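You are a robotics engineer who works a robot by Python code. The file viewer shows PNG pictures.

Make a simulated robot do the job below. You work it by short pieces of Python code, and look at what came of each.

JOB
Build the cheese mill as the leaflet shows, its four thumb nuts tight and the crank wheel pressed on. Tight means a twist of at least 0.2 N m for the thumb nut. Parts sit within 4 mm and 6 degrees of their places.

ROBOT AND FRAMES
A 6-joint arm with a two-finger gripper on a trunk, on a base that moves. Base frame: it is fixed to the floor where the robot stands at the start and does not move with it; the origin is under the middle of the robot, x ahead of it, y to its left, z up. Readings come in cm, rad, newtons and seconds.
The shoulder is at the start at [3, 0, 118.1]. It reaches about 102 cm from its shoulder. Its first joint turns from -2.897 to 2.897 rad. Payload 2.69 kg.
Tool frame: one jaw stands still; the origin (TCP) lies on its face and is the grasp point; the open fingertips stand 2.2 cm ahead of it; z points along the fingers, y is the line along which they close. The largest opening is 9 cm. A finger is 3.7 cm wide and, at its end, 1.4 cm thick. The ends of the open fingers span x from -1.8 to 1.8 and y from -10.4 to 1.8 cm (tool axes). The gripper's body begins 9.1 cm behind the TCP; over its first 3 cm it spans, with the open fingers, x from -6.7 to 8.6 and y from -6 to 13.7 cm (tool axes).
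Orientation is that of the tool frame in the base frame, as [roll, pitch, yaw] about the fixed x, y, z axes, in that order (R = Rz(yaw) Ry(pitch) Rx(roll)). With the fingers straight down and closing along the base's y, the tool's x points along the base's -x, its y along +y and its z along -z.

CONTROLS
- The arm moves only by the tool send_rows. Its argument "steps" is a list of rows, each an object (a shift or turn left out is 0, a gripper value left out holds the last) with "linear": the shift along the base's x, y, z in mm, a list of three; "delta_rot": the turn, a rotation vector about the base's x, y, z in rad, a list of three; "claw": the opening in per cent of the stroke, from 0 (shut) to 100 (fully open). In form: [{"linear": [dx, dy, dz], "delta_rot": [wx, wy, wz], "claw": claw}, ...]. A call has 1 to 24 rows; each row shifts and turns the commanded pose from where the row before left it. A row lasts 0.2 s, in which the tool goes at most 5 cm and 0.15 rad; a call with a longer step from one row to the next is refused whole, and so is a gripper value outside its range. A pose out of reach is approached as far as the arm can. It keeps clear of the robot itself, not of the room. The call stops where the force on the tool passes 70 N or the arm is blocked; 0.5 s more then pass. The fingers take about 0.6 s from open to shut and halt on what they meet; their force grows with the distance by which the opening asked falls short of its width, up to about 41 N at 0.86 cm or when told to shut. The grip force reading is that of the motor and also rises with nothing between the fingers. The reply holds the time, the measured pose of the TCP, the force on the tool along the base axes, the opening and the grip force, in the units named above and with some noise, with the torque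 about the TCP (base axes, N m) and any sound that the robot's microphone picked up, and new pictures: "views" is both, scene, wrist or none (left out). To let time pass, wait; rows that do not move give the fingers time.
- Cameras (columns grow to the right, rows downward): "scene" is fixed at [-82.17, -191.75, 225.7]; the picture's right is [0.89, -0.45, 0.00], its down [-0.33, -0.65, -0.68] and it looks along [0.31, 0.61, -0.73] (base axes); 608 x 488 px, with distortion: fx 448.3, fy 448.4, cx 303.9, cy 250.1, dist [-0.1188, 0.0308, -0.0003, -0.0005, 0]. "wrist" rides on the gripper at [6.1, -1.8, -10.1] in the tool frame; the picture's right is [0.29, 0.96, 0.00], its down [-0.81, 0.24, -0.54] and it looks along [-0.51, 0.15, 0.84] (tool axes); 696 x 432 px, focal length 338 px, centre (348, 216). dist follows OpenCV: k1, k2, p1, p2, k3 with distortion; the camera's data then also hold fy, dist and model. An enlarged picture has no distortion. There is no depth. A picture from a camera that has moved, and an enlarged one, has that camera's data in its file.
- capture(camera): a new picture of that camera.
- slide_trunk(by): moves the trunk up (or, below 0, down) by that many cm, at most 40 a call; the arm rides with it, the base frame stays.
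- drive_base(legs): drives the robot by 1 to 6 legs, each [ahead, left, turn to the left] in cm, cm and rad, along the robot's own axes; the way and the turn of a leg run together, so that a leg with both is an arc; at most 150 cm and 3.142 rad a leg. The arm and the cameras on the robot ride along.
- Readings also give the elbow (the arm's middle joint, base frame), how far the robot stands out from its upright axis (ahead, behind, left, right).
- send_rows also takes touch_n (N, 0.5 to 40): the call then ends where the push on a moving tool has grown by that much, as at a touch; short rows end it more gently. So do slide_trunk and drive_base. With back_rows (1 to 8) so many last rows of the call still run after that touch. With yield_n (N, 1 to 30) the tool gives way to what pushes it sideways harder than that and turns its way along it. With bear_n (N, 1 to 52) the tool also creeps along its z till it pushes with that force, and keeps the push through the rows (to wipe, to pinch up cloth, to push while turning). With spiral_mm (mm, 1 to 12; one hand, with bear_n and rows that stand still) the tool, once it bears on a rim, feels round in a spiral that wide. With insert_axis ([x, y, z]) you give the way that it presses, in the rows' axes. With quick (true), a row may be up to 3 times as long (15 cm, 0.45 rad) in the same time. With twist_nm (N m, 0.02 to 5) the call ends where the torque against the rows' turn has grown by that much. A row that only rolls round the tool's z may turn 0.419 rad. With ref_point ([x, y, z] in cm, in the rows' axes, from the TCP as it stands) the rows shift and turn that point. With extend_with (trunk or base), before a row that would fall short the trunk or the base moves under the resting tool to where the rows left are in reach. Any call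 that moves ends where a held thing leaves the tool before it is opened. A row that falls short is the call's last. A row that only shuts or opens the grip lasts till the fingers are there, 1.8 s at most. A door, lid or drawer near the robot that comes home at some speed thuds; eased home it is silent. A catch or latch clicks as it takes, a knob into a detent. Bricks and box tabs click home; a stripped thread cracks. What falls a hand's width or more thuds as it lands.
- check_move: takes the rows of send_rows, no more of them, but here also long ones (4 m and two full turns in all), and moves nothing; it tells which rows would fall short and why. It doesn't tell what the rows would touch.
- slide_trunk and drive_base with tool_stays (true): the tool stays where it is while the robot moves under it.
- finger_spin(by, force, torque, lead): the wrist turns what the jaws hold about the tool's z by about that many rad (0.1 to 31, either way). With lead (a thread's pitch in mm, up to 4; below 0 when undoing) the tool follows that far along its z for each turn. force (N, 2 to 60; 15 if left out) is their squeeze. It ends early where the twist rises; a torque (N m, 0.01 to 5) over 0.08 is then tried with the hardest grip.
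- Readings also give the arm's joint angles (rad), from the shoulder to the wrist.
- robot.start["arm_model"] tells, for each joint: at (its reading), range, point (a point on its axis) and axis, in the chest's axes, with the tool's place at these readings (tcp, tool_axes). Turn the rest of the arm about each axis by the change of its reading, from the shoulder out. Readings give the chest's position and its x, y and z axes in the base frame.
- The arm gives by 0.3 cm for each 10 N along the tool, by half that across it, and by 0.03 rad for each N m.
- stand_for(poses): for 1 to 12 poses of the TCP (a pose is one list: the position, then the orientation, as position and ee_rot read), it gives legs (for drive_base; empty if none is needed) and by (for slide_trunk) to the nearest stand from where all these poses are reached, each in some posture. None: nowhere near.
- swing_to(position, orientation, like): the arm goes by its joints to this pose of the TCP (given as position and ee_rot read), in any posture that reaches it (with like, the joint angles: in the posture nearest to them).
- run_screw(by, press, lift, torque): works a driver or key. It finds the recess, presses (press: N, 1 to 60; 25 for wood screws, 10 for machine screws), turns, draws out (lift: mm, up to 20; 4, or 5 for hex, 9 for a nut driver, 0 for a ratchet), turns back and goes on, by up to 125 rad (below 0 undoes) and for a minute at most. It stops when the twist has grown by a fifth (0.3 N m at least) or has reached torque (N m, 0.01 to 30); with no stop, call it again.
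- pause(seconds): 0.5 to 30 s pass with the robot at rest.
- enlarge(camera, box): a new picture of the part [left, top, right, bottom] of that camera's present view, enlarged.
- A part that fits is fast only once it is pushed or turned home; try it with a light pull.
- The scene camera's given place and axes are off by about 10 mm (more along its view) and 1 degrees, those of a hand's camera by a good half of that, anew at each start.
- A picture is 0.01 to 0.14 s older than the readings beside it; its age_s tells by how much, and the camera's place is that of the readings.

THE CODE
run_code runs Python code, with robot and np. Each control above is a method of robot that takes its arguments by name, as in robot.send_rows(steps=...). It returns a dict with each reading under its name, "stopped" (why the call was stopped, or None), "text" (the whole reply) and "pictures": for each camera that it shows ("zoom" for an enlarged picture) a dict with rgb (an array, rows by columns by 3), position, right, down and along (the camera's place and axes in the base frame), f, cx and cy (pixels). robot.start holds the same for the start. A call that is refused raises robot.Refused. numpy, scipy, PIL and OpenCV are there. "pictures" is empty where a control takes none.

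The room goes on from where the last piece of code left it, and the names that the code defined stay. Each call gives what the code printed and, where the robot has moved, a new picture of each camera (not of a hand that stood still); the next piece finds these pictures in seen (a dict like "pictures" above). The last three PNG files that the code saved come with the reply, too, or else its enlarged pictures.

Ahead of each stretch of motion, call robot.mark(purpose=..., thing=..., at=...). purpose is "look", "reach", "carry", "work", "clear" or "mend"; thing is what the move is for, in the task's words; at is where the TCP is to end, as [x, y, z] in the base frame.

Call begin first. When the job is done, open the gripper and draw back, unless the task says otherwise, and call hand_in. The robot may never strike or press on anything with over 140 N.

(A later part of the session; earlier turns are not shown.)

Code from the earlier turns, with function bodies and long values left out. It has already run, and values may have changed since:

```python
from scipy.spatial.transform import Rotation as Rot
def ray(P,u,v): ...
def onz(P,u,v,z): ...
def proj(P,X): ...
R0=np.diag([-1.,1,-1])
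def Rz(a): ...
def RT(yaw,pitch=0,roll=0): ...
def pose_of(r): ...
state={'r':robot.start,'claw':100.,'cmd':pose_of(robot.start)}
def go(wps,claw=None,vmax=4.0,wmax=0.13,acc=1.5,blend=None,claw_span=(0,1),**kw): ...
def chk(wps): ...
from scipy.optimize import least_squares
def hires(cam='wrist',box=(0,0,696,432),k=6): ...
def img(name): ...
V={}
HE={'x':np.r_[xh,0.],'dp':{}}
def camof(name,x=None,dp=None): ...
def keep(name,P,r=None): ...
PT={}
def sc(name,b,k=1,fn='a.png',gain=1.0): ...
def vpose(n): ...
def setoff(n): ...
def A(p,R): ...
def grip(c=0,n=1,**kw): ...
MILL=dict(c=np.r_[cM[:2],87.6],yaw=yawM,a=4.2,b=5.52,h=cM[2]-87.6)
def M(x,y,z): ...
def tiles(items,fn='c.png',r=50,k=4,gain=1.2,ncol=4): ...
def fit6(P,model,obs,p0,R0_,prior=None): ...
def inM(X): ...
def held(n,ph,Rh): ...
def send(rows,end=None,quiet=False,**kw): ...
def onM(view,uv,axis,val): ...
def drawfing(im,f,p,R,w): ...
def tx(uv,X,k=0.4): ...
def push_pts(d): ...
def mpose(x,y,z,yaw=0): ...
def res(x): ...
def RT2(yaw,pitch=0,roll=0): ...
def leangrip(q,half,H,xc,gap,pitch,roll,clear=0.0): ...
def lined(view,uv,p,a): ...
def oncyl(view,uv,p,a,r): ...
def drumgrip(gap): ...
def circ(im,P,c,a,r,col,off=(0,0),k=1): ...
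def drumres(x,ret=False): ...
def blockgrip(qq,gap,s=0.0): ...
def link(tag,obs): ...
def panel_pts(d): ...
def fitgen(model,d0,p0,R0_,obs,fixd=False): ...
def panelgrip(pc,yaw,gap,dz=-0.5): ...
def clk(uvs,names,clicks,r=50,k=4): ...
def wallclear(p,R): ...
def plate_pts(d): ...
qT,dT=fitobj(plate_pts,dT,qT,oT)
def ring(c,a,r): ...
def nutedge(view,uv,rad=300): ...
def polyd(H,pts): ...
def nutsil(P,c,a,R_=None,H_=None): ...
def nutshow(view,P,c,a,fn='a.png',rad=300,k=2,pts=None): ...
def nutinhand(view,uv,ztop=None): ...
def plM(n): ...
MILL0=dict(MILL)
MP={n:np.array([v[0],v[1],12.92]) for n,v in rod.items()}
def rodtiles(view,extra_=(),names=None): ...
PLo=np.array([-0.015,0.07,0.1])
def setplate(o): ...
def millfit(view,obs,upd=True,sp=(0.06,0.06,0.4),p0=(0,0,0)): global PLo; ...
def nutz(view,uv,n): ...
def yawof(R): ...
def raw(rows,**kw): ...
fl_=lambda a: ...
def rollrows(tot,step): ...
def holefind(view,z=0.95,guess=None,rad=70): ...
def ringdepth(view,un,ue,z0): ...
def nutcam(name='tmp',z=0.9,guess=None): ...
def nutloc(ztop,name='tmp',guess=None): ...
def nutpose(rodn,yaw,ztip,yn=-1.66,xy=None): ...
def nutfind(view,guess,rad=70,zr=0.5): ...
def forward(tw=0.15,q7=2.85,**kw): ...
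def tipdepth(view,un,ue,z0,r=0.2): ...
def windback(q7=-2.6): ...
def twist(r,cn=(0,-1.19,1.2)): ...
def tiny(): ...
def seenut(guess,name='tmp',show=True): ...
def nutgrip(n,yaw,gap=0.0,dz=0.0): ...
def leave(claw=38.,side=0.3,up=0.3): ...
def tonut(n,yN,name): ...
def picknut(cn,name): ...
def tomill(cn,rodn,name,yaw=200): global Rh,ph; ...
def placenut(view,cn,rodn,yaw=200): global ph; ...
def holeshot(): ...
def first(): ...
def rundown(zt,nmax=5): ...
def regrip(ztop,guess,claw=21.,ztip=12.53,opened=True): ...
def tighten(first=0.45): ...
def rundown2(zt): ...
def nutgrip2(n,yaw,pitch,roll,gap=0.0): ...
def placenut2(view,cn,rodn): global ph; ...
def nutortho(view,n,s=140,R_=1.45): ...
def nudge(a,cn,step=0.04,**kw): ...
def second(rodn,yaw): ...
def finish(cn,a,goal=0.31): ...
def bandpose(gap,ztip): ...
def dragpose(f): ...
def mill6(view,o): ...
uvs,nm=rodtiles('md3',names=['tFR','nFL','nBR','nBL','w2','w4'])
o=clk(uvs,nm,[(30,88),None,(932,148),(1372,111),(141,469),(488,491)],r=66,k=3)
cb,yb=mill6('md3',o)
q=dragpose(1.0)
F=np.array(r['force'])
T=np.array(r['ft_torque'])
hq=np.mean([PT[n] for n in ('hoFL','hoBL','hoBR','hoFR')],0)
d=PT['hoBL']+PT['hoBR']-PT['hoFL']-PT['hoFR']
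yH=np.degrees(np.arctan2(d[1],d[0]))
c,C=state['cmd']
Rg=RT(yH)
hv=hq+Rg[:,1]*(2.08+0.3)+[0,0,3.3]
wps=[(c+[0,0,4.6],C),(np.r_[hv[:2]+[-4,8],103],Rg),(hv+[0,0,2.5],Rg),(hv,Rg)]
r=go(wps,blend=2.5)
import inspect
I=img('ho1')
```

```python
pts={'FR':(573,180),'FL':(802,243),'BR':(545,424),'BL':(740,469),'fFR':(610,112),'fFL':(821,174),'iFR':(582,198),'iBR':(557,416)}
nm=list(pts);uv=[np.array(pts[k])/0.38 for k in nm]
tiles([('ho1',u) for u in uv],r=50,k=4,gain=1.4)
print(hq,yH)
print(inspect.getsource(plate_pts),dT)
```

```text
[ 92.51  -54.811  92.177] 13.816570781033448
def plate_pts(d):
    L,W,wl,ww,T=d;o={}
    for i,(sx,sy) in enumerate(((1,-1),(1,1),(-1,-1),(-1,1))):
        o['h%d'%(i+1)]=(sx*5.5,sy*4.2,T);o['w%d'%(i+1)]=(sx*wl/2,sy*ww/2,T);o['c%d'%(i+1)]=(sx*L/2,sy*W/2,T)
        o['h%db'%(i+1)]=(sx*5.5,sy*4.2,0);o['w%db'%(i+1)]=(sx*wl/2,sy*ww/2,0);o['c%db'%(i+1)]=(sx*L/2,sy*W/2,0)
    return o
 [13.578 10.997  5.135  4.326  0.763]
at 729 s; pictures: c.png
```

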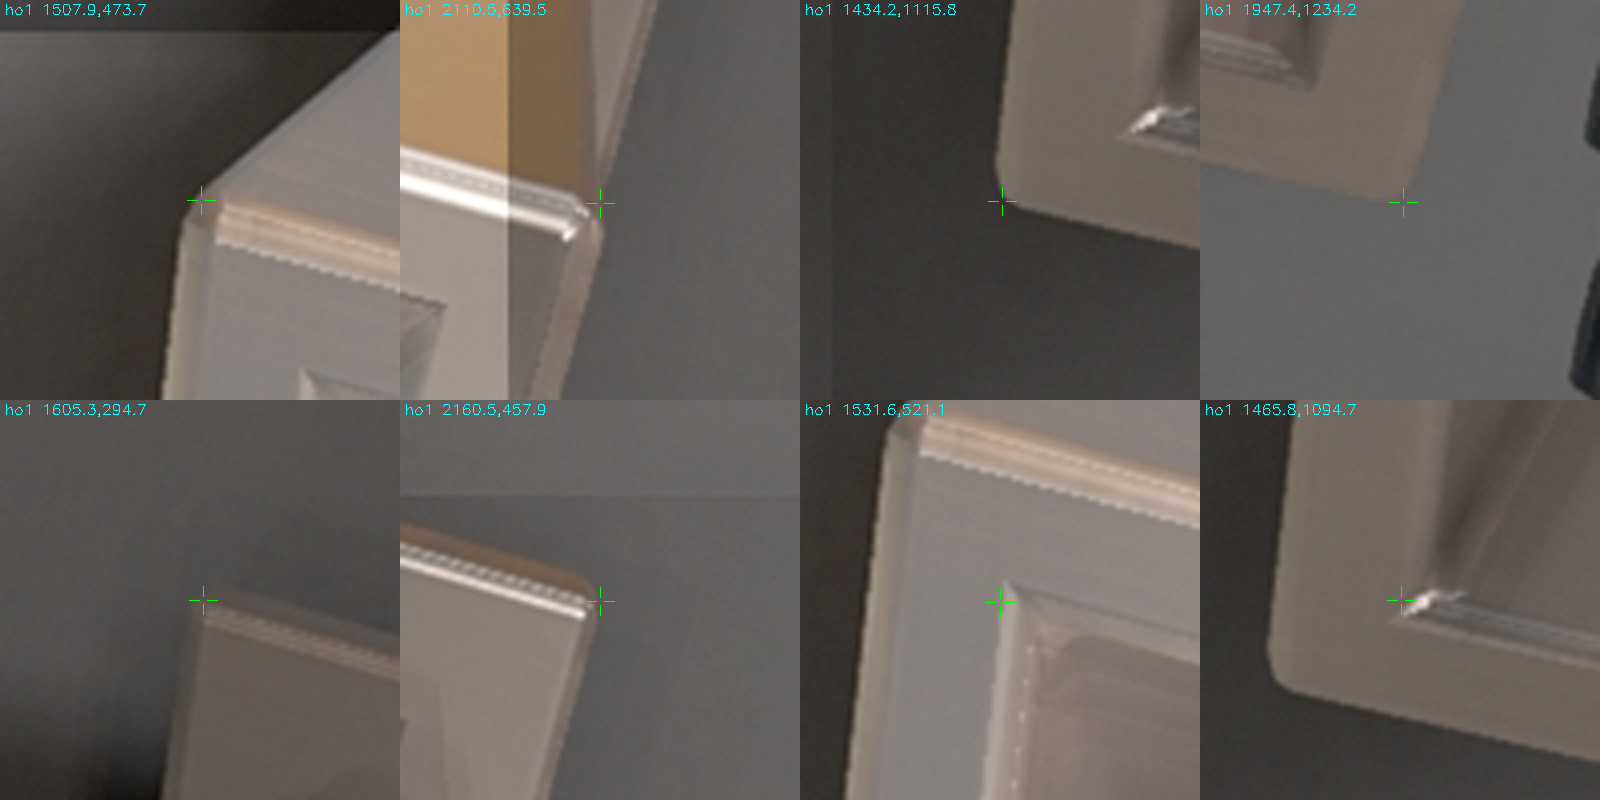

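```python
oH=clk(uv,nm,[(186,207),(607,217),(993,200),(1408,207),(190,603),(602,603),None,None])
def hop_pts(d):
    L,W,Hh,fL,fW,fh=d
    return dict(FR=(-L/2,-W/2,Hh),FL=(-L/2,W/2,Hh),BR=(L/2,-W/2,Hh),BL=(L/2,W/2,Hh),fFR=(-fL/2,-fW/2,fh),fFL=(-fL/2,fW/2,fh),fBR=(fL/2,-fW/2,fh),fBL=(fL/2,fW/2,fh))
P=camof('ho1')
for z in (92.1,92.17,92.25):
    X={k:onz(P,*oH[k],z) for k in ('FR','FL','BR','BL')}
    print(z,np.mean(list(X.values()),0),np.linalg.norm(X['FR']-X['FL']),np.linalg.norm(X['BR']-X['BL']),np.linalg.norm(X['FR']-X['BR']),np.linalg.norm(X['FL']-X['BL']),
      [np.degrees(np.arctan2(*(X[b]-X[a])[1::-1])).round(2) for a,b in (('FR','BR'),('FL','BL'),('FR','FL'),('BR','BL'))])
for z in (87.0,87.1,87.2):
    a,b=onz(P,*oH['fFR'],z),onz(P,*oH['fFL'],z);print(z,(a+b)/2,np.linalg.norm(a-b),np.degrees(np.arctan2(*(b-a)[1::-1])))
print(vpose('ho1'),V['ho1']['cmd'])
```

```text
92.1 [ 92.507 -54.79   92.1  ] 4.204063541923676 4.212228720108819 4.97373024751299 4.989020568188828 [np.float64(14.58), np.float64(14.67), np.float64(104.79), np.float64(104.58)]
92.17 [ 92.477 -54.793  92.17 ] 4.183469441359996 4.191594621457821 4.9493658439133545 4.964581263151933 [np.float64(14.58), np.float64(14.67), np.float64(104.79), np.float64(104.58)]
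92.25 [ 92.442 -54.797  92.25 ] 4.159933326430081 4.168012794428098 4.9215208112280715 4.9366506288240615 [np.float64(14.58), np.float64(14.67), np.float64(104.79), np.float64(104.58)]
87.0 [ 89.708 -55.518  87.   ] 5.035514549918588 104.72062627583284
87.1 [ 89.691 -55.518  87.1  ] 5.009544561556358 104.72062627583277
87.2 [ 89.673 -55.518  87.2  ] 4.983574573194139 104.72062627583284
(array([ 92.053, -52.556,  95.156]), array([[-0.97 , -0.242,  0.003],
       [-0.242,  0.97 , -0.004],
       [-0.002, -0.005, -1.   ]])) (array([ 91.941, -52.5  ,  95.477]), array([[-0.971, -0.239,  0.   ],
       [-0.239,  0.971, -0.   ],
       [ 0.   , -0.   , -1.   ]]))
at 729 s; pictures: none, as the robot has not moved
```

```python
setoff('ho1')
hq=np.array([92.49,-54.79,86.25]);yH=14.65
pg=hq+Rz(yH)@[0,2.1+0.13,0];pg[2]=89.85
print(pg,wallclear(pg,RT(yH)))
robot.mark(purpose='reach',thing='hopper',at=fl_(pg))
r=go([A(pg+[0,0,4.6],RT(yH)),A(pg,RT(yH))],vmax=2.0,acc=1.0,blend=0.5,touch_n=6)
assert not r['stopped']
```

```text
cmd-actual [-0.111  0.056  0.321] [ 0.004  0.003 -0.003]
[ 91.926 -52.632  89.85 ] 20.02809757914891
t 731.3 pos [91.91, -52.77, 89.98] rot [3.139, 0.005, -2.888] F [-0.5, 0.3, 0.0] T [0.01, 0.03, -0.02] w 4.95 ff 0.0 STOP: None
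at 731 s; pictures: scene, wrist
```

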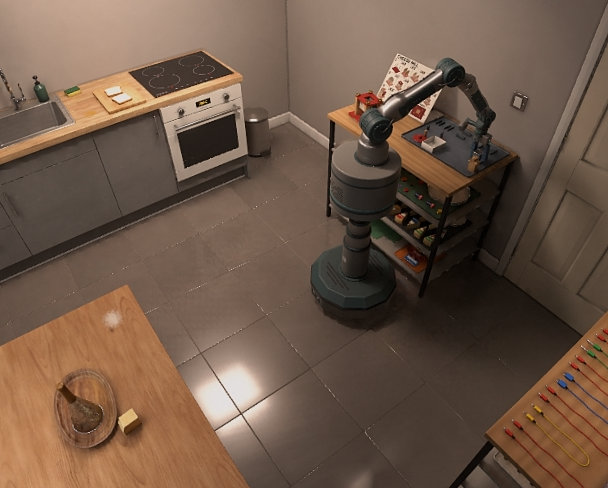

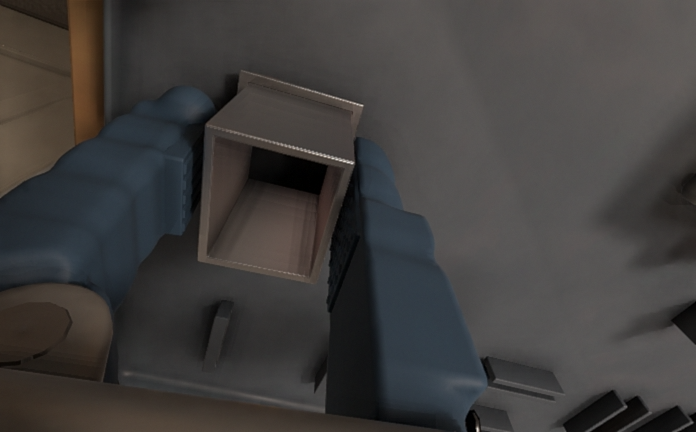

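```python
r=grip(0)
keep('ho2',hires())
P=camof('ho2');dH=[4.97,4.19,5.9,5.8,5.0,0.85]
m=hop_pts(dH);nm=['FR','FL','BR','BL','fFR','fFL']
uv=[proj(P,hq+Rz(yH)@m[k])[0] for k in nm]
tiles([('ho2',u) for u in uv],r=66,k=3,gain=1.4,ncol=3)
print(vpose('ho2'))
```

```text
t 732.4 pos [91.9, -52.77, 89.98] rot [3.139, 0.003, -2.889] F [0.2, -0.1, -0.3] T [0.04, 0.02, 0.0] w 4.1 ff 40.7 STOP: None
(array([ 91.865, -52.729,  89.94 ]), array([[-0.968, -0.25 ,  0.002],
       [-0.25 ,  0.968,  0.003],
       [-0.002,  0.002, -1.   ]]))
at 732 s; pictures: scene, wrist, c.png
```

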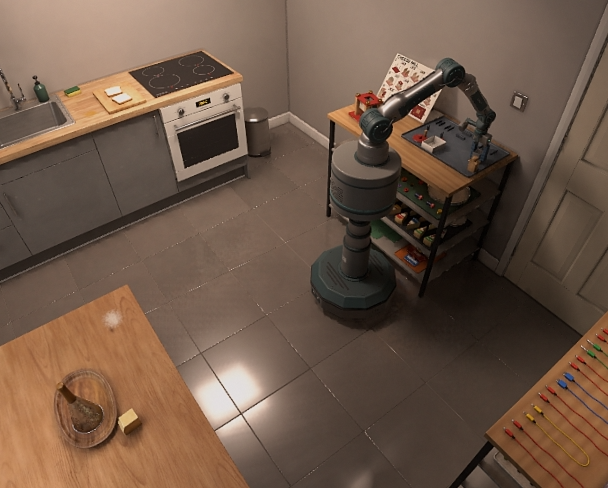

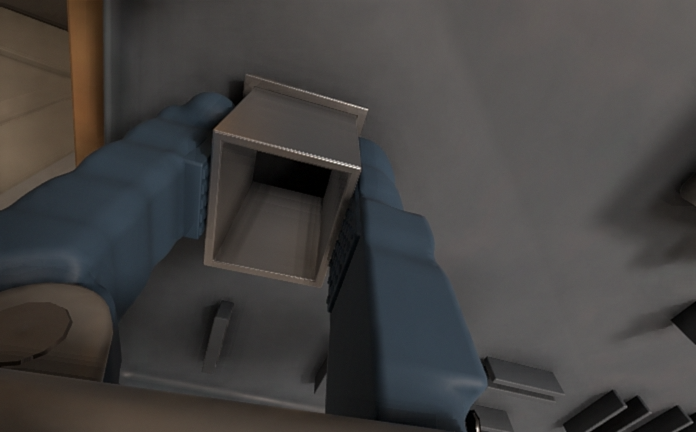

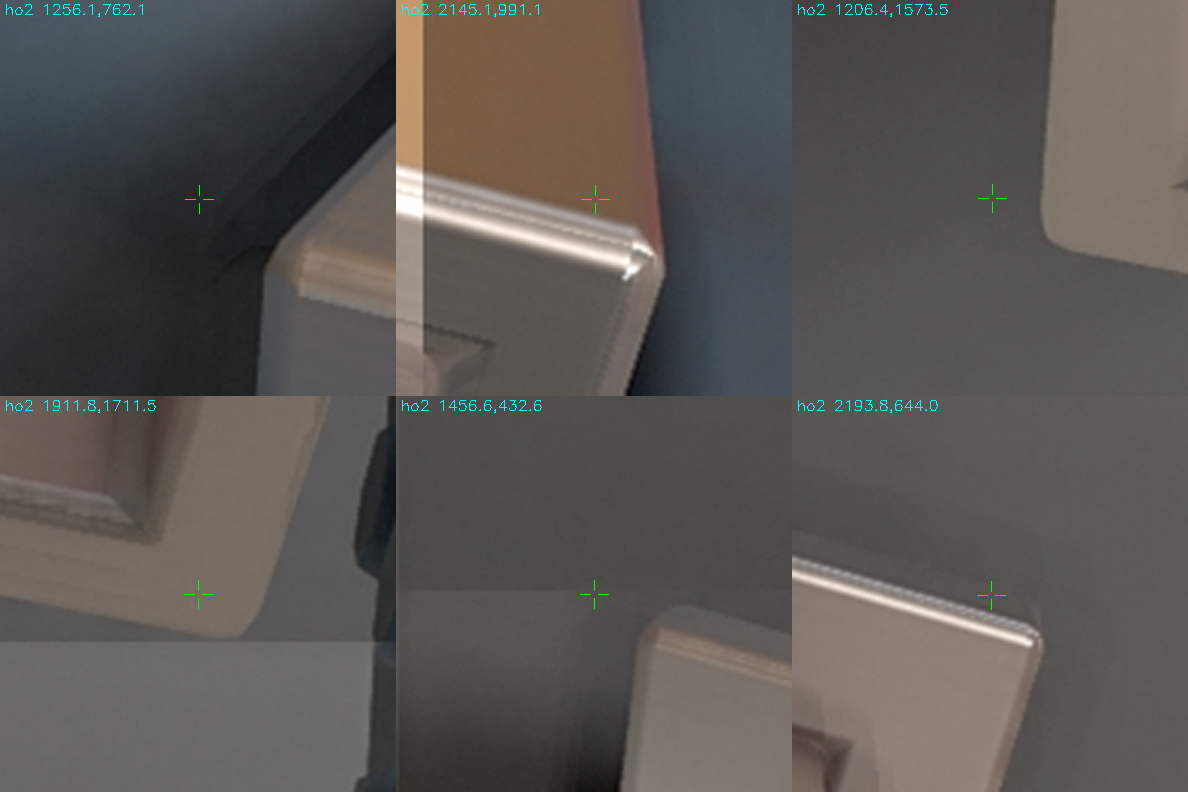

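```python
oH2=clk(uv,nm,[(268,250),(669,262),(1039,243),(248,641),(645,622),(1047,636)],r=66,k=3)
p_,R_=fit6(camof('ho2'),hop_pts(dH),oH2,hq,Rz(yH))
p,R=vpose('ho2');ph=R.T@(p_-p);Rh=R.T@R_;print(p_,np.degrees(Rot.from_matrix(R_).as_rotvec()),'in hand',ph,np.degrees(Rot.from_matrix(Rh@R0).as_rotvec()))
state['off']=(np.zeros(3),np.eye(3))
ph1=mpose(0,0,13.7,90);print(ph1[0],yawof(ph1[1]))
p0=state['cmd'][0]
wps=[(p0+[0,0,11],state['cmd'][1]),(np.array([78,-25,108.]),RT(45)),(ph1[0]+[0,0,3],ph1[1]),ph1]
chk(wps)
```

```text
fit 0.5019111108633657 1.1552340692908274
[ 92.472 -54.666  86.333] [ 0.012  0.106 14.441] in hand [-0.095 -2.036  3.602] [0.112 0.243 0.036]
[ 60.676   9.575 105.004] 85.74243333898798
every row is in reach
at 732 s; pictures: scene, wrist
```

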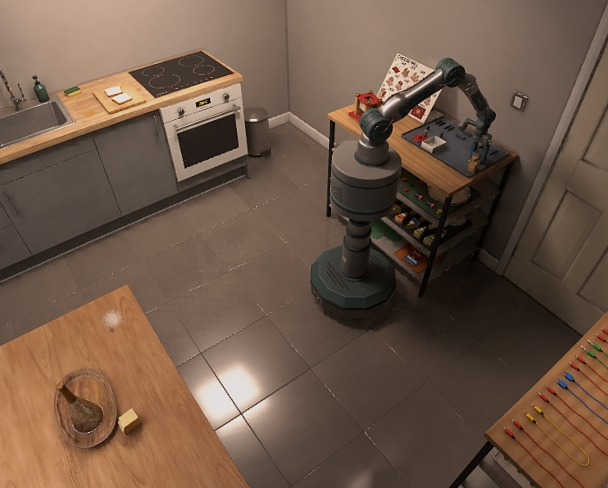

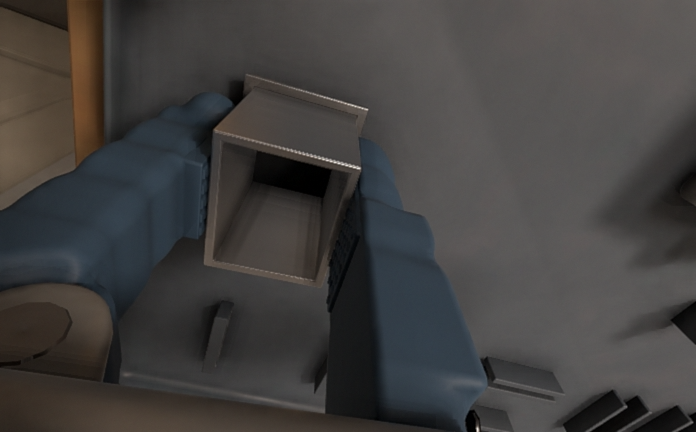

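```python
assert abs(state['r']['grip_width']-4.1)<0.1
robot.mark(purpose='carry',thing='hopper',at=fl_(mpose(0,0,11.55,90)[0]))
r=go(wps,vmax=4.5,acc=1.5,blend=4)
assert not r['stopped']
keep('ho3',hires())
I=img('ho3');sc('ho3',[0,0,I.shape[1],I.shape[0]],0.3,'a.png',1.2)
uv,nm=rodtiles('ho3')
```

```text
t 737.4 pos [60.68, 9.55, 104.87] rot [-3.141, 0.007, -1.644] F [0.2, 0.0, -0.3] T [-0.02, 0.02, 0.01] w 4.1 ff 40.4 STOP: None
['tFR', 'tBL', 'tFL', 'c1', 'c2', 'c4', 'w1', 'w2', 'w3', 'w4', 'nFR', 'nBL', 'nFL']
at 737 s; pictures: scene, wrist, a.png, c.png
```

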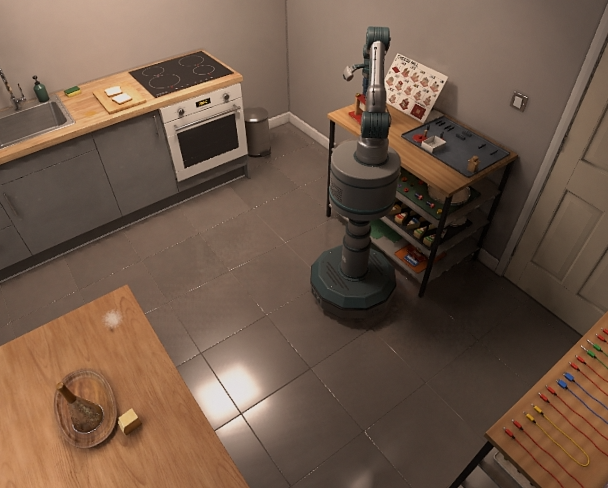

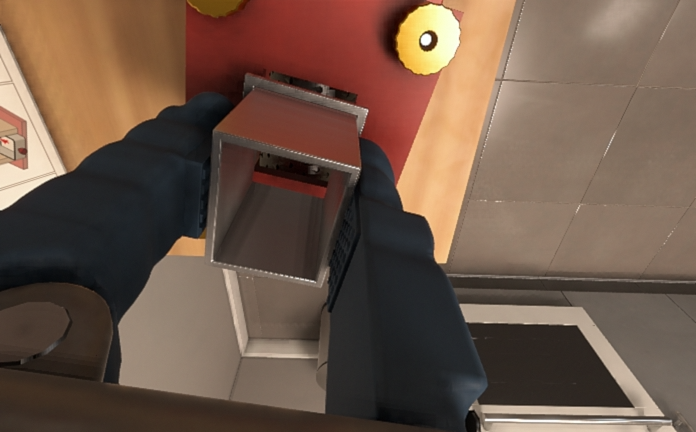

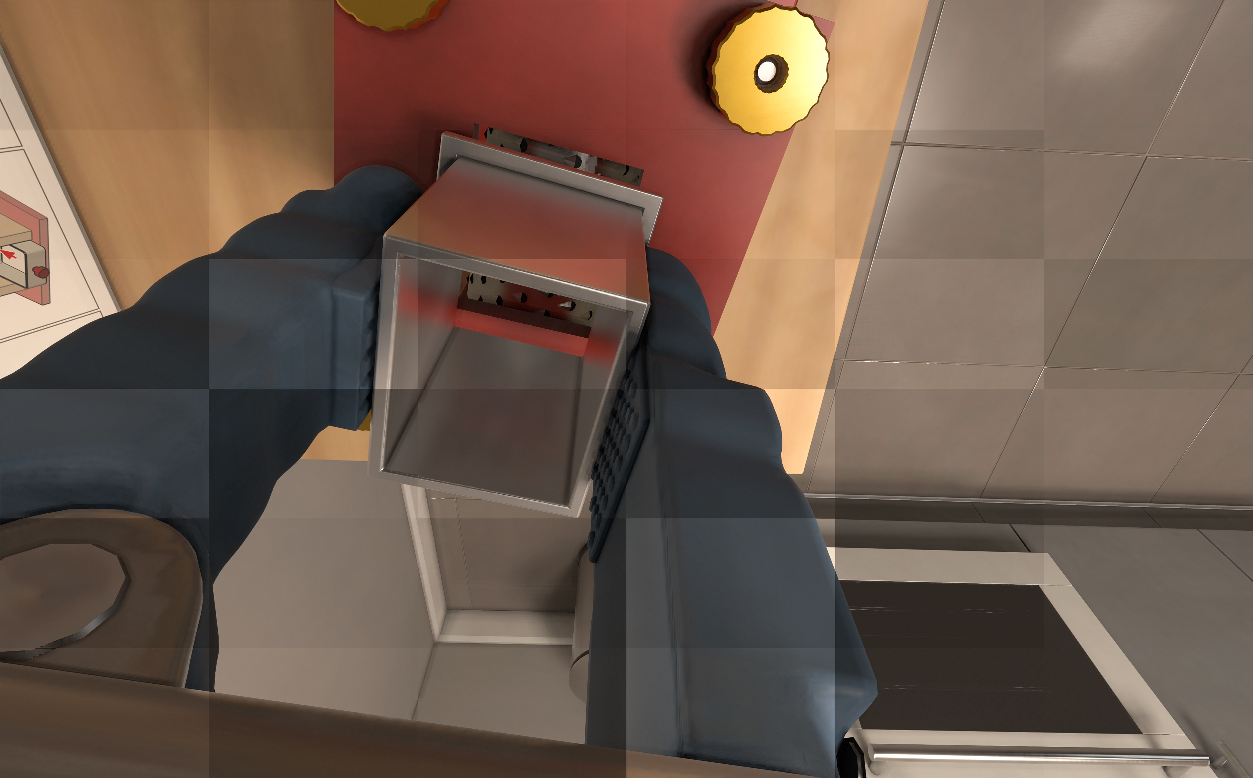

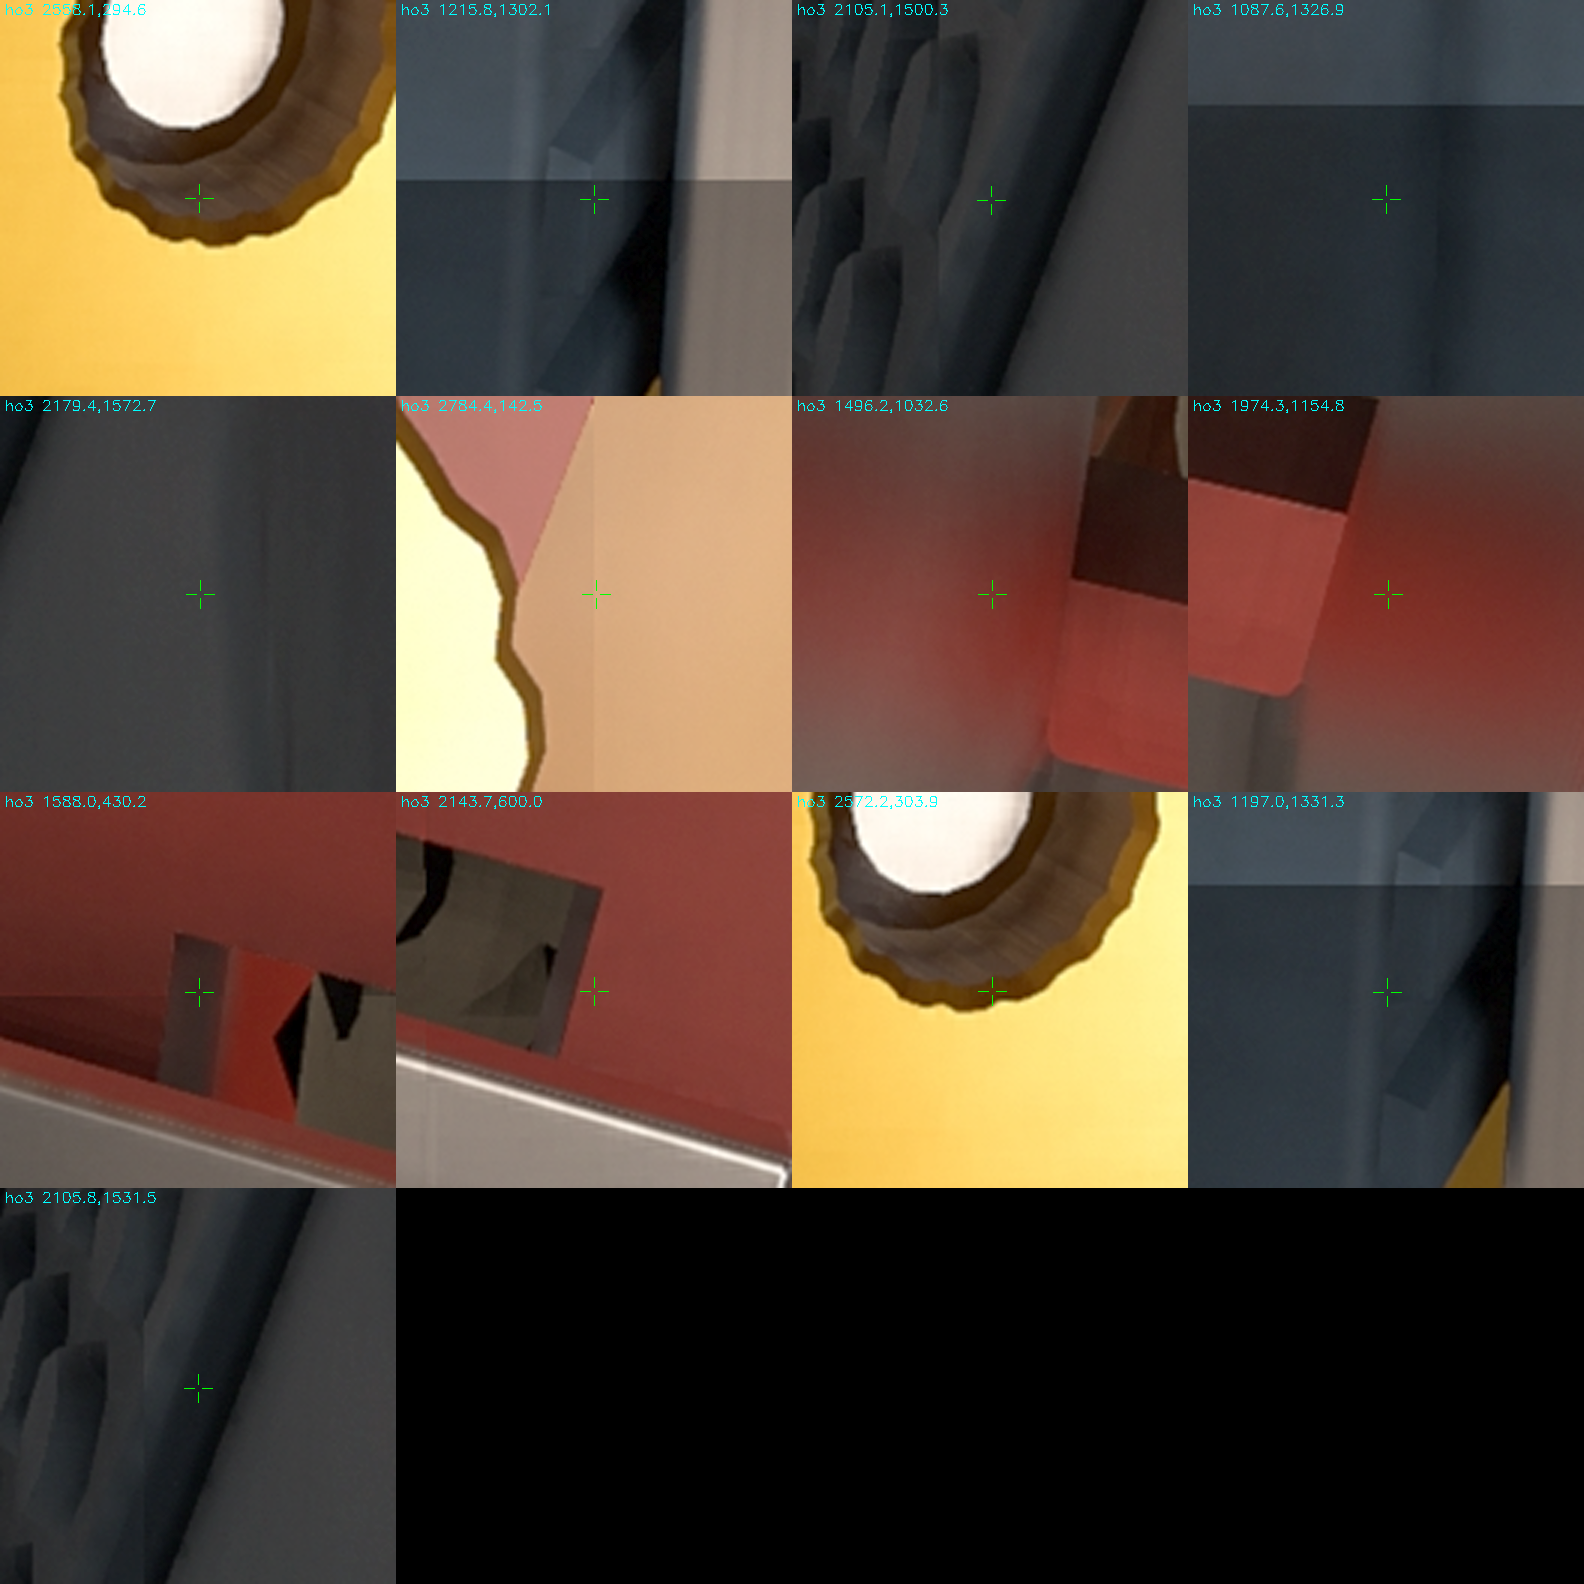

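```python
o3=clk(uv,nm,[(190,40),None,None,None,None,None,None,None,(175,932),(604,888),None,None,None],r=66,k=3)
e3=clk(uv[6:8],['a','b'],[(1071,578),(1347,516)],r=66,k=3)
m=hop_pts(dH);pp,RR=held('ho3',ph,Rh);nm2=['c4','nFR']+['FR','FL','BR','BL','fFR','fFL']
uv2=[np.array([2780,73.]),np.array([2570,243.])]+[proj(camof('ho3'),pp+RR@m[k])[0] for k in nm2[2:]]
tiles([('ho3',u) for u in uv2],r=66,k=3,gain=1.3)
```

```text
at 737 s; pictures: c.png
```

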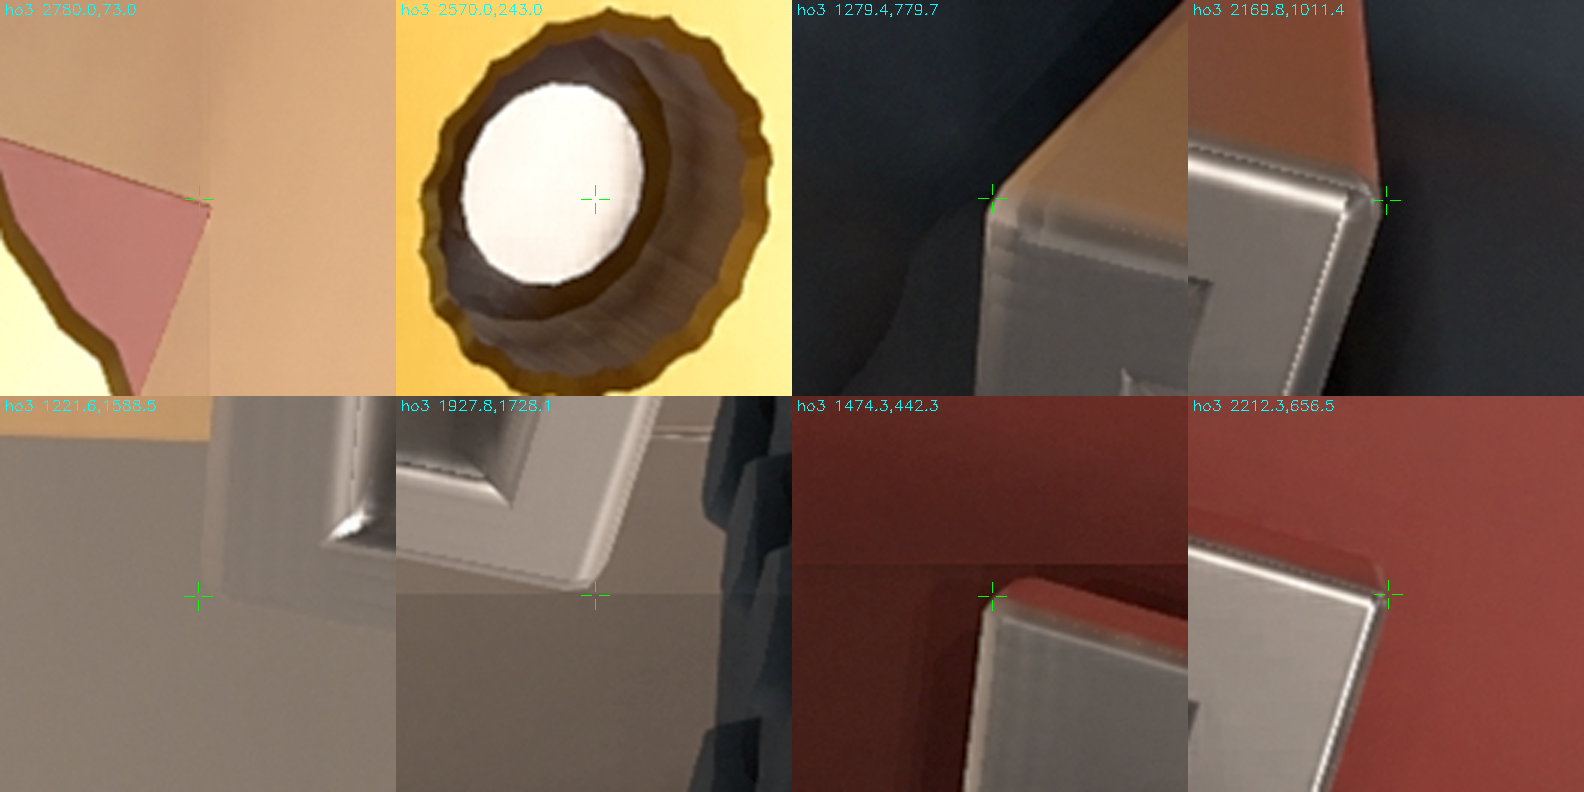

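```python
o3.update(clk(uv2[:2],['c4','nFR'],[(211,207),(596,206)],r=66,k=3));o3.update(clk(uv2[1:2],['tFR'],[(552,184)],r=66,k=3))
print(PLo)
millfit('ho3',o3,p0=PLo,sp=(0.02,0.02,0.15))
for k,u in list(e3.items())+list(o3.items()): print(k,onM('ho3',u,2,MP[k][2] if k in MP else MP['w1'][2]),MP.get(k))
print({k:MP[k] for k in ('w1','w2','w3','w4')})
pp,RR=held('ho3',ph,Rh);print('hopper bottom in mill',inM(pp),np.degrees(Rot.from_matrix(Rz(MILL['yaw']+90).T@RR).as_rotvec()))
setoff('ho3')
```

```text
[ 0.041 -0.032 -0.466]
millfit 1.0 [-0.022 -0.193  1.732 -0.036 -0.     0.     0.036 -0.034 -0.472]
mill moved [-0.022 -0.193  0.   ] 1.7322197637444985
a [ 2.087  2.515 12.163] None
b [-1.83   2.556 12.163] None
tFR [-4.199 -5.498 12.92 ] [-4.2  -5.5  12.92]
w3 [ 2.183 -2.619 12.163] [ 2.178 -2.62  12.163]
w4 [-2.16  -2.586 12.163] [-2.148 -2.584 12.163]
c4 [-5.517 -6.777 12.163] [-5.518 -6.778 12.163]
nFR [-4.2   -5.501 13.39 ] [-4.2  -5.5  13.39]
{'w1': array([ 2.22 ,  2.516, 12.163]), 'w2': array([-2.106,  2.551, 12.163]), 'w3': array([ 2.178, -2.62 , 12.163]), 'w4': array([-2.148, -2.584, 12.163])}
hopper bottom in mill [ 0.027  0.247 13.44 ] [-0.169 -0.14  -1.615]
cmd-actual [-0.004 -0.04   0.266] [-0.002  0.003 -0.002]
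at 737 s; pictures: none, as the robot has not moved
```

```python
T=lambda z: mpose(PLo[0],PLo[1],z,90+PLo[2])
r=go([T(12.75),T(11.25)],vmax=0.3,acc=0.3,blend=0.2,touch_n=4)
p,R=pose_of(r);print(inM(p+R@ph))
keep('ho4',hires(box=(116,0,580,216)))
```

```text
t 739.3 pos [60.74, 9.28, 103.58] rot [3.135, 0.004, -1.626] F [0.1, 0.2, -0.6] T [0.04, 0.03, 0.04] w 4.1 ff 40.6 STOP: stopped in row 7: the force on the tool changed by as much as was asked; the commanded pose now lies on the row's line, as far along as the tool got
[ 0.073 -0.06  12.266]
at 739 s; pictures: scene, wrist, 3449_zoom.png, 3450_zoom.png, 3451_zoom.png
```

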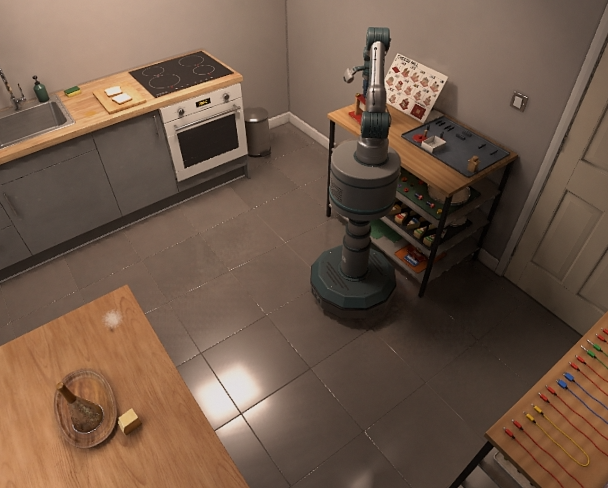

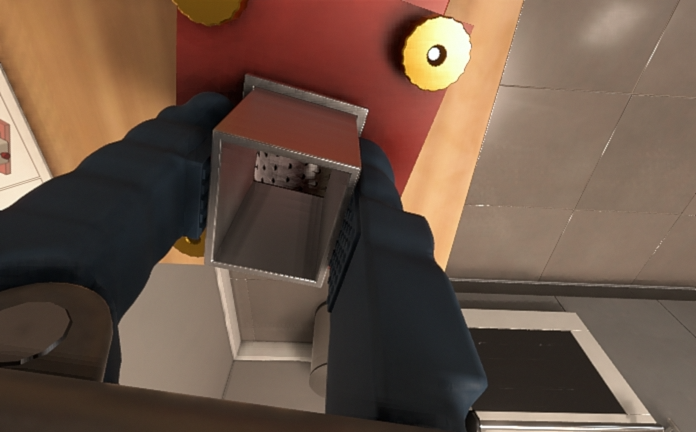

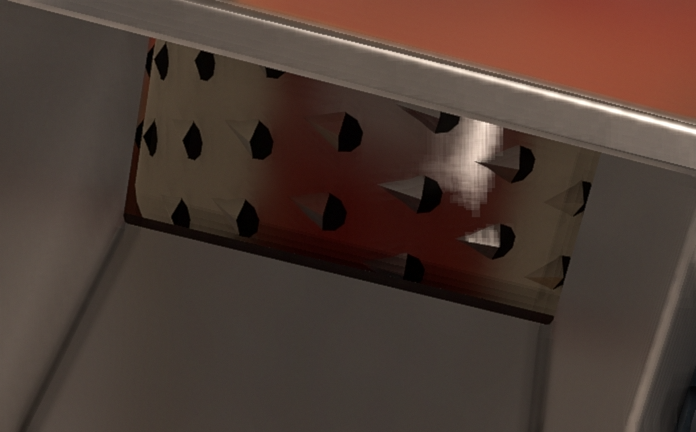

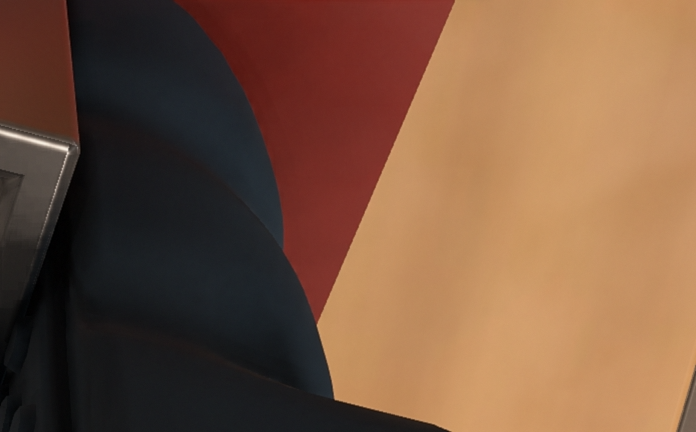

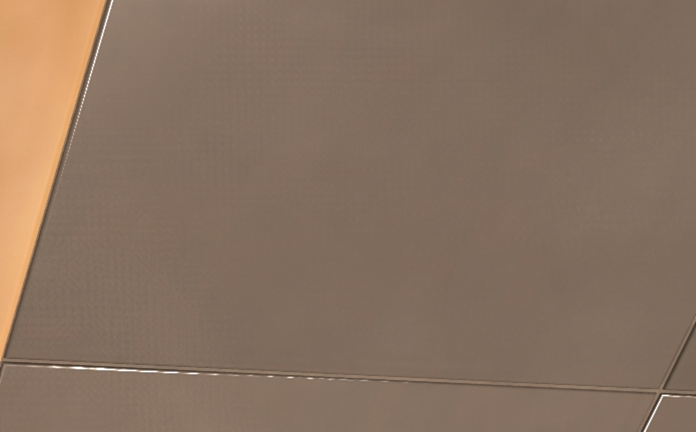

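```python
keep('ho4',hires())
uv,nm=rodtiles('ho4',names=['tFR','nFR','c4','c1','tBL','nBL','tBR'])
sc('ho4',[1300,350,2400,1300],1.2,'a.png',1.6)
```

```text
['tFR', 'nFR', 'c4', 'c1', 'tBL', 'nBL']
at 739 s; pictures: c.png, a.png
```

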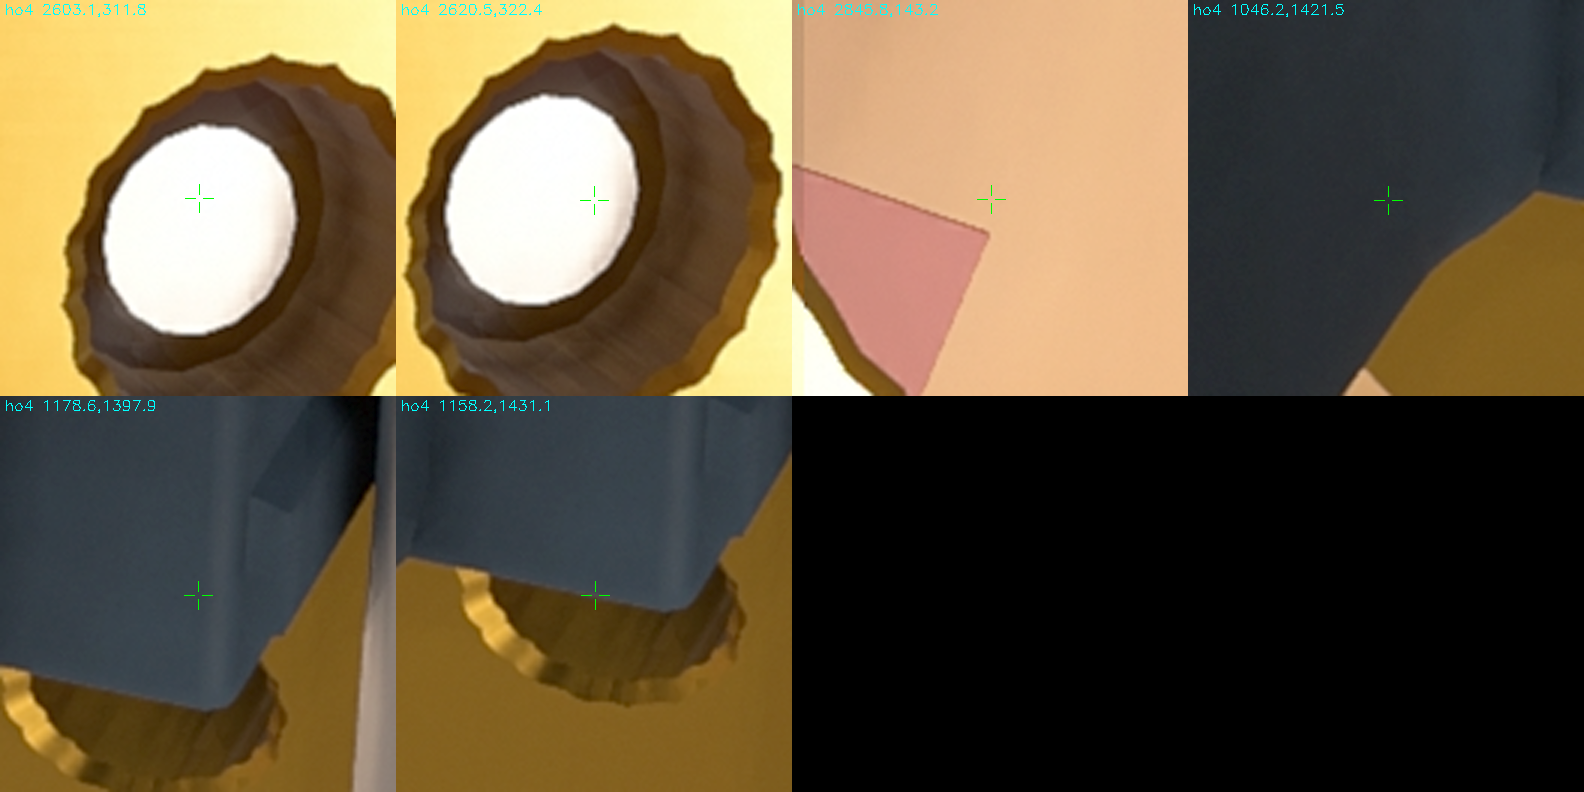

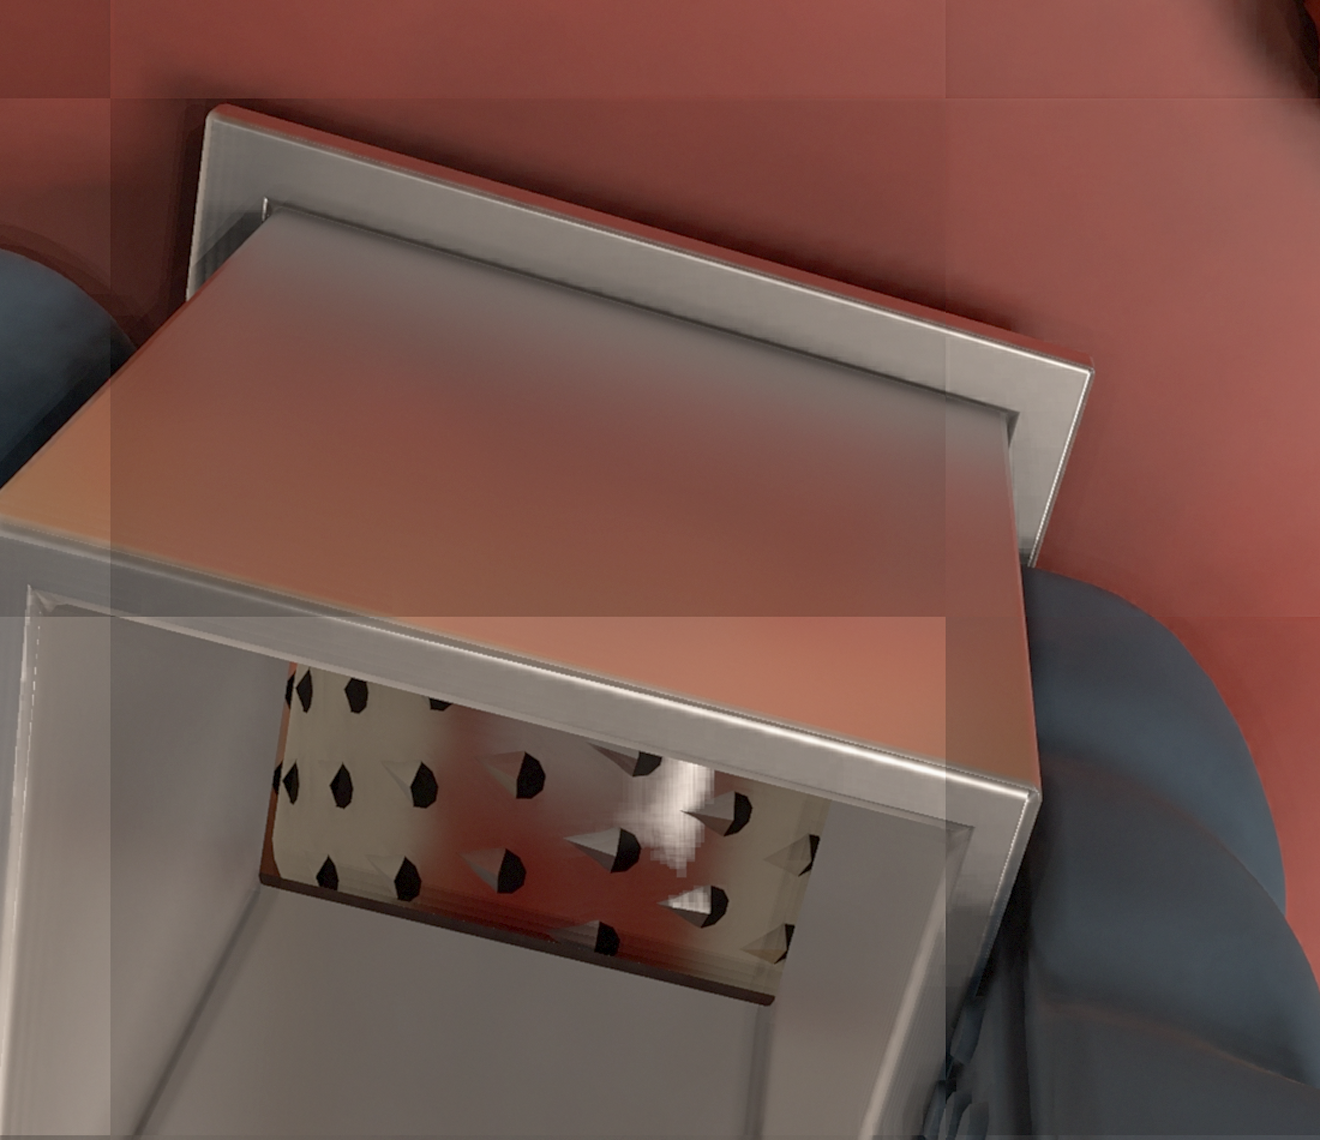

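```python
o4=clk(uv,nm,[(199,229),(594,216),(991,235),None,None,(603,600)],r=66,k=3)
def relfit(view,obs,sg=None):
    def res(x):
        P=camof(view,dp=x)
        return np.r_[np.concatenate([(proj(P,M(*MP[n]))[0]-u)/(sg or {}).get(n,1.5) for n,u in obs.items()]),x[:3]/0.1,x[3:]/0.003]
    s=least_squares(res,np.zeros(6),x_scale=[.1]*3+[.003]*3);HE['dp'][view]=s.x;print('relfit',s.fun[:-6].round(1),s.x)
relfit('ho4',o4,{'nBL':4})
pp,RR=held('ho4',ph,Rh);print('hopper bottom in mill',inM(pp),np.degrees(Rot.from_matrix(Rz(MILL['yaw']+90).T@RR).as_rotvec()))
# inner bottom edge of the hopper (far side)
for u in [(1300+259/1.2,350+883/1.2),(1300+773/1.2,350+1006/1.2)]:
    o,d=ray(camof('ho4'),*u);o=RR.T@(o-pp);d=RR.T@d
    print([(o+d*(z-o[2])/d[2]).round(3) for z in (-0.1,0,0.1)])
for u in [(1300+28/1.2,350+586/1.2),(1300+975/1.2,350+827/1.2)]:
    o,d=ray(camof('ho4'),*u);o=RR.T@(o-pp);d=RR.T@d
    print([(o+d*(z-o[2])/d[2]).round(3) for z in (5.9,)])
```

```text
relfit [ 0.4 -1.1  0.1  2.2 -0.5 -1.2 -0.  -0.1] [ 0.017 -0.038  0.03  -0.002 -0.001  0.002]
hopper bottom in mill [ 0.115  0.012 12.211] [ 0.151  0.155 -0.522]
[array([ 2.226, -1.795, -0.1  ]), array([ 2.168, -1.78 ,  0.   ]), array([ 2.111, -1.764,  0.1  ])]
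[array([ 2.218,  1.823, -0.1  ]), array([2.16 , 1.814, 0.   ]), array([2.103, 1.805, 0.1  ])]
[array([-2.26 , -1.884,  5.9  ])]
[array([-2.268,  1.871,  5.9  ])]
at 739 s; pictures: none, as the robot has not moved
```

```python
setoff('ho4')
r=go([T(12.24),T(11.25)],vmax=0.2,acc=0.2,blend=0.02,touch_n=4)
p,R=pose_of(r);print(inM(p+R@ph));tiny()
```

```text
cmd-actual [-0.096 -0.094  0.325] [ 0.     0.    -0.001]
t 741.5 pos [60.63, 9.33, 102.92] rot [3.137, 0.004, -1.626] F [0.7, 0.4, -0.3] T [0.0, 0.02, 0.0] w 4.1 ff 41.4 STOP: stopped in row 7: the force on the tool changed by as much as was asked; the commanded pose now lies on the row's line, as far along as the tool got
[-0.032 -0.015 11.61 ]
at 741 s; pictures: scene, wrist, a.png
```

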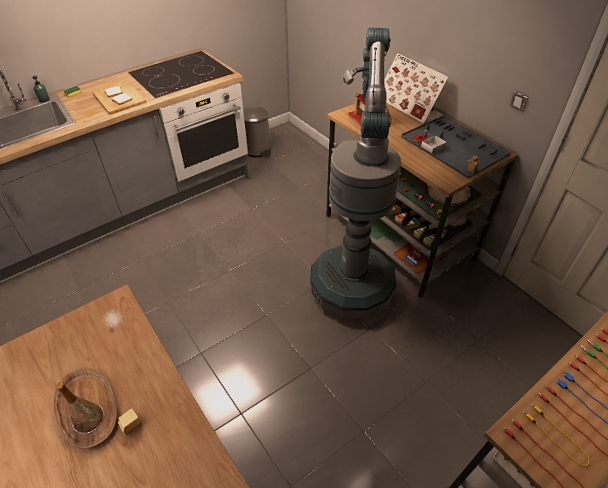

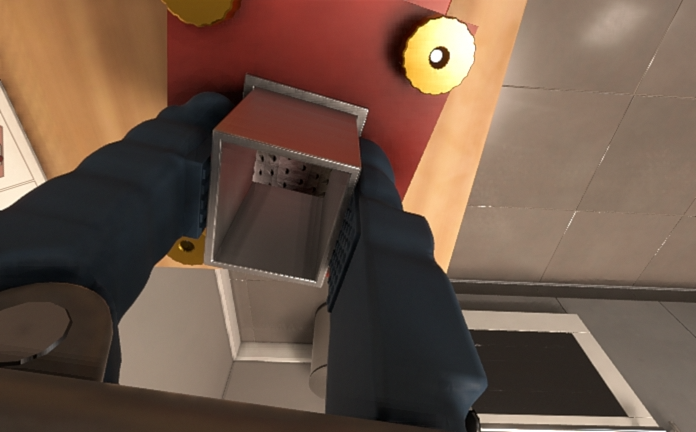

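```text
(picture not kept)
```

```python
print([k for k in V if k.startswith('leaf') or k.startswith('lf')]);print(list(V))
I=img('leaf1');print(I.shape);sc('leaf1',[0,0,I.shape[1],I.shape[0]],0.38,'a.png',1.1)
```

```text
['leaf1']
['leaf1', 'tray1', 'wa', 'wb', 'wc', 'w0', 'tray2', 'f1', 'f2', 'f3', 'm1', 'm2', 'm3', 'm4', 'm5', 'm6', 'f4', 'm7', 'm8', 't3', 'b2a', 'b2b', 'b2c', 'b2d', 'b1a', 'b1b', 'b1c', 'b1d', 'm9', 'd1', 'd2', 'd3', 'd4', 'm10', 'k2a', 'k2b', 'k2c', 'k1a', 'k1b', 'k1c', 'pa1', 'pa2', 'pa3', 'pa4', 'pb1', 'pb3', 'pb4', 'tp1', 'tp2', 'tp3', 'tp4', 'tp5', 'tp6', 'n1a', 'n1b', 'n1c', 'n1d', 'n1e', 'n1f', 'n1g', 'n1h', 'tmp', 'n1i', 'n1j', 'n1k', 'n1l', 'n1m', 'n3a', 'n3b', 'n3c', 'n3d', 'n4a', 'n4b', 'n4c', 'n2a', 'n2b', 'n2c', 'n2d', 'n2e', 'n1n', 'md1', 'md2', 'md3', 'ho1', 'ho2', 'ho3', 'ho4']
(2592, 4176, 3)
at 741 s; pictures: a.png
```

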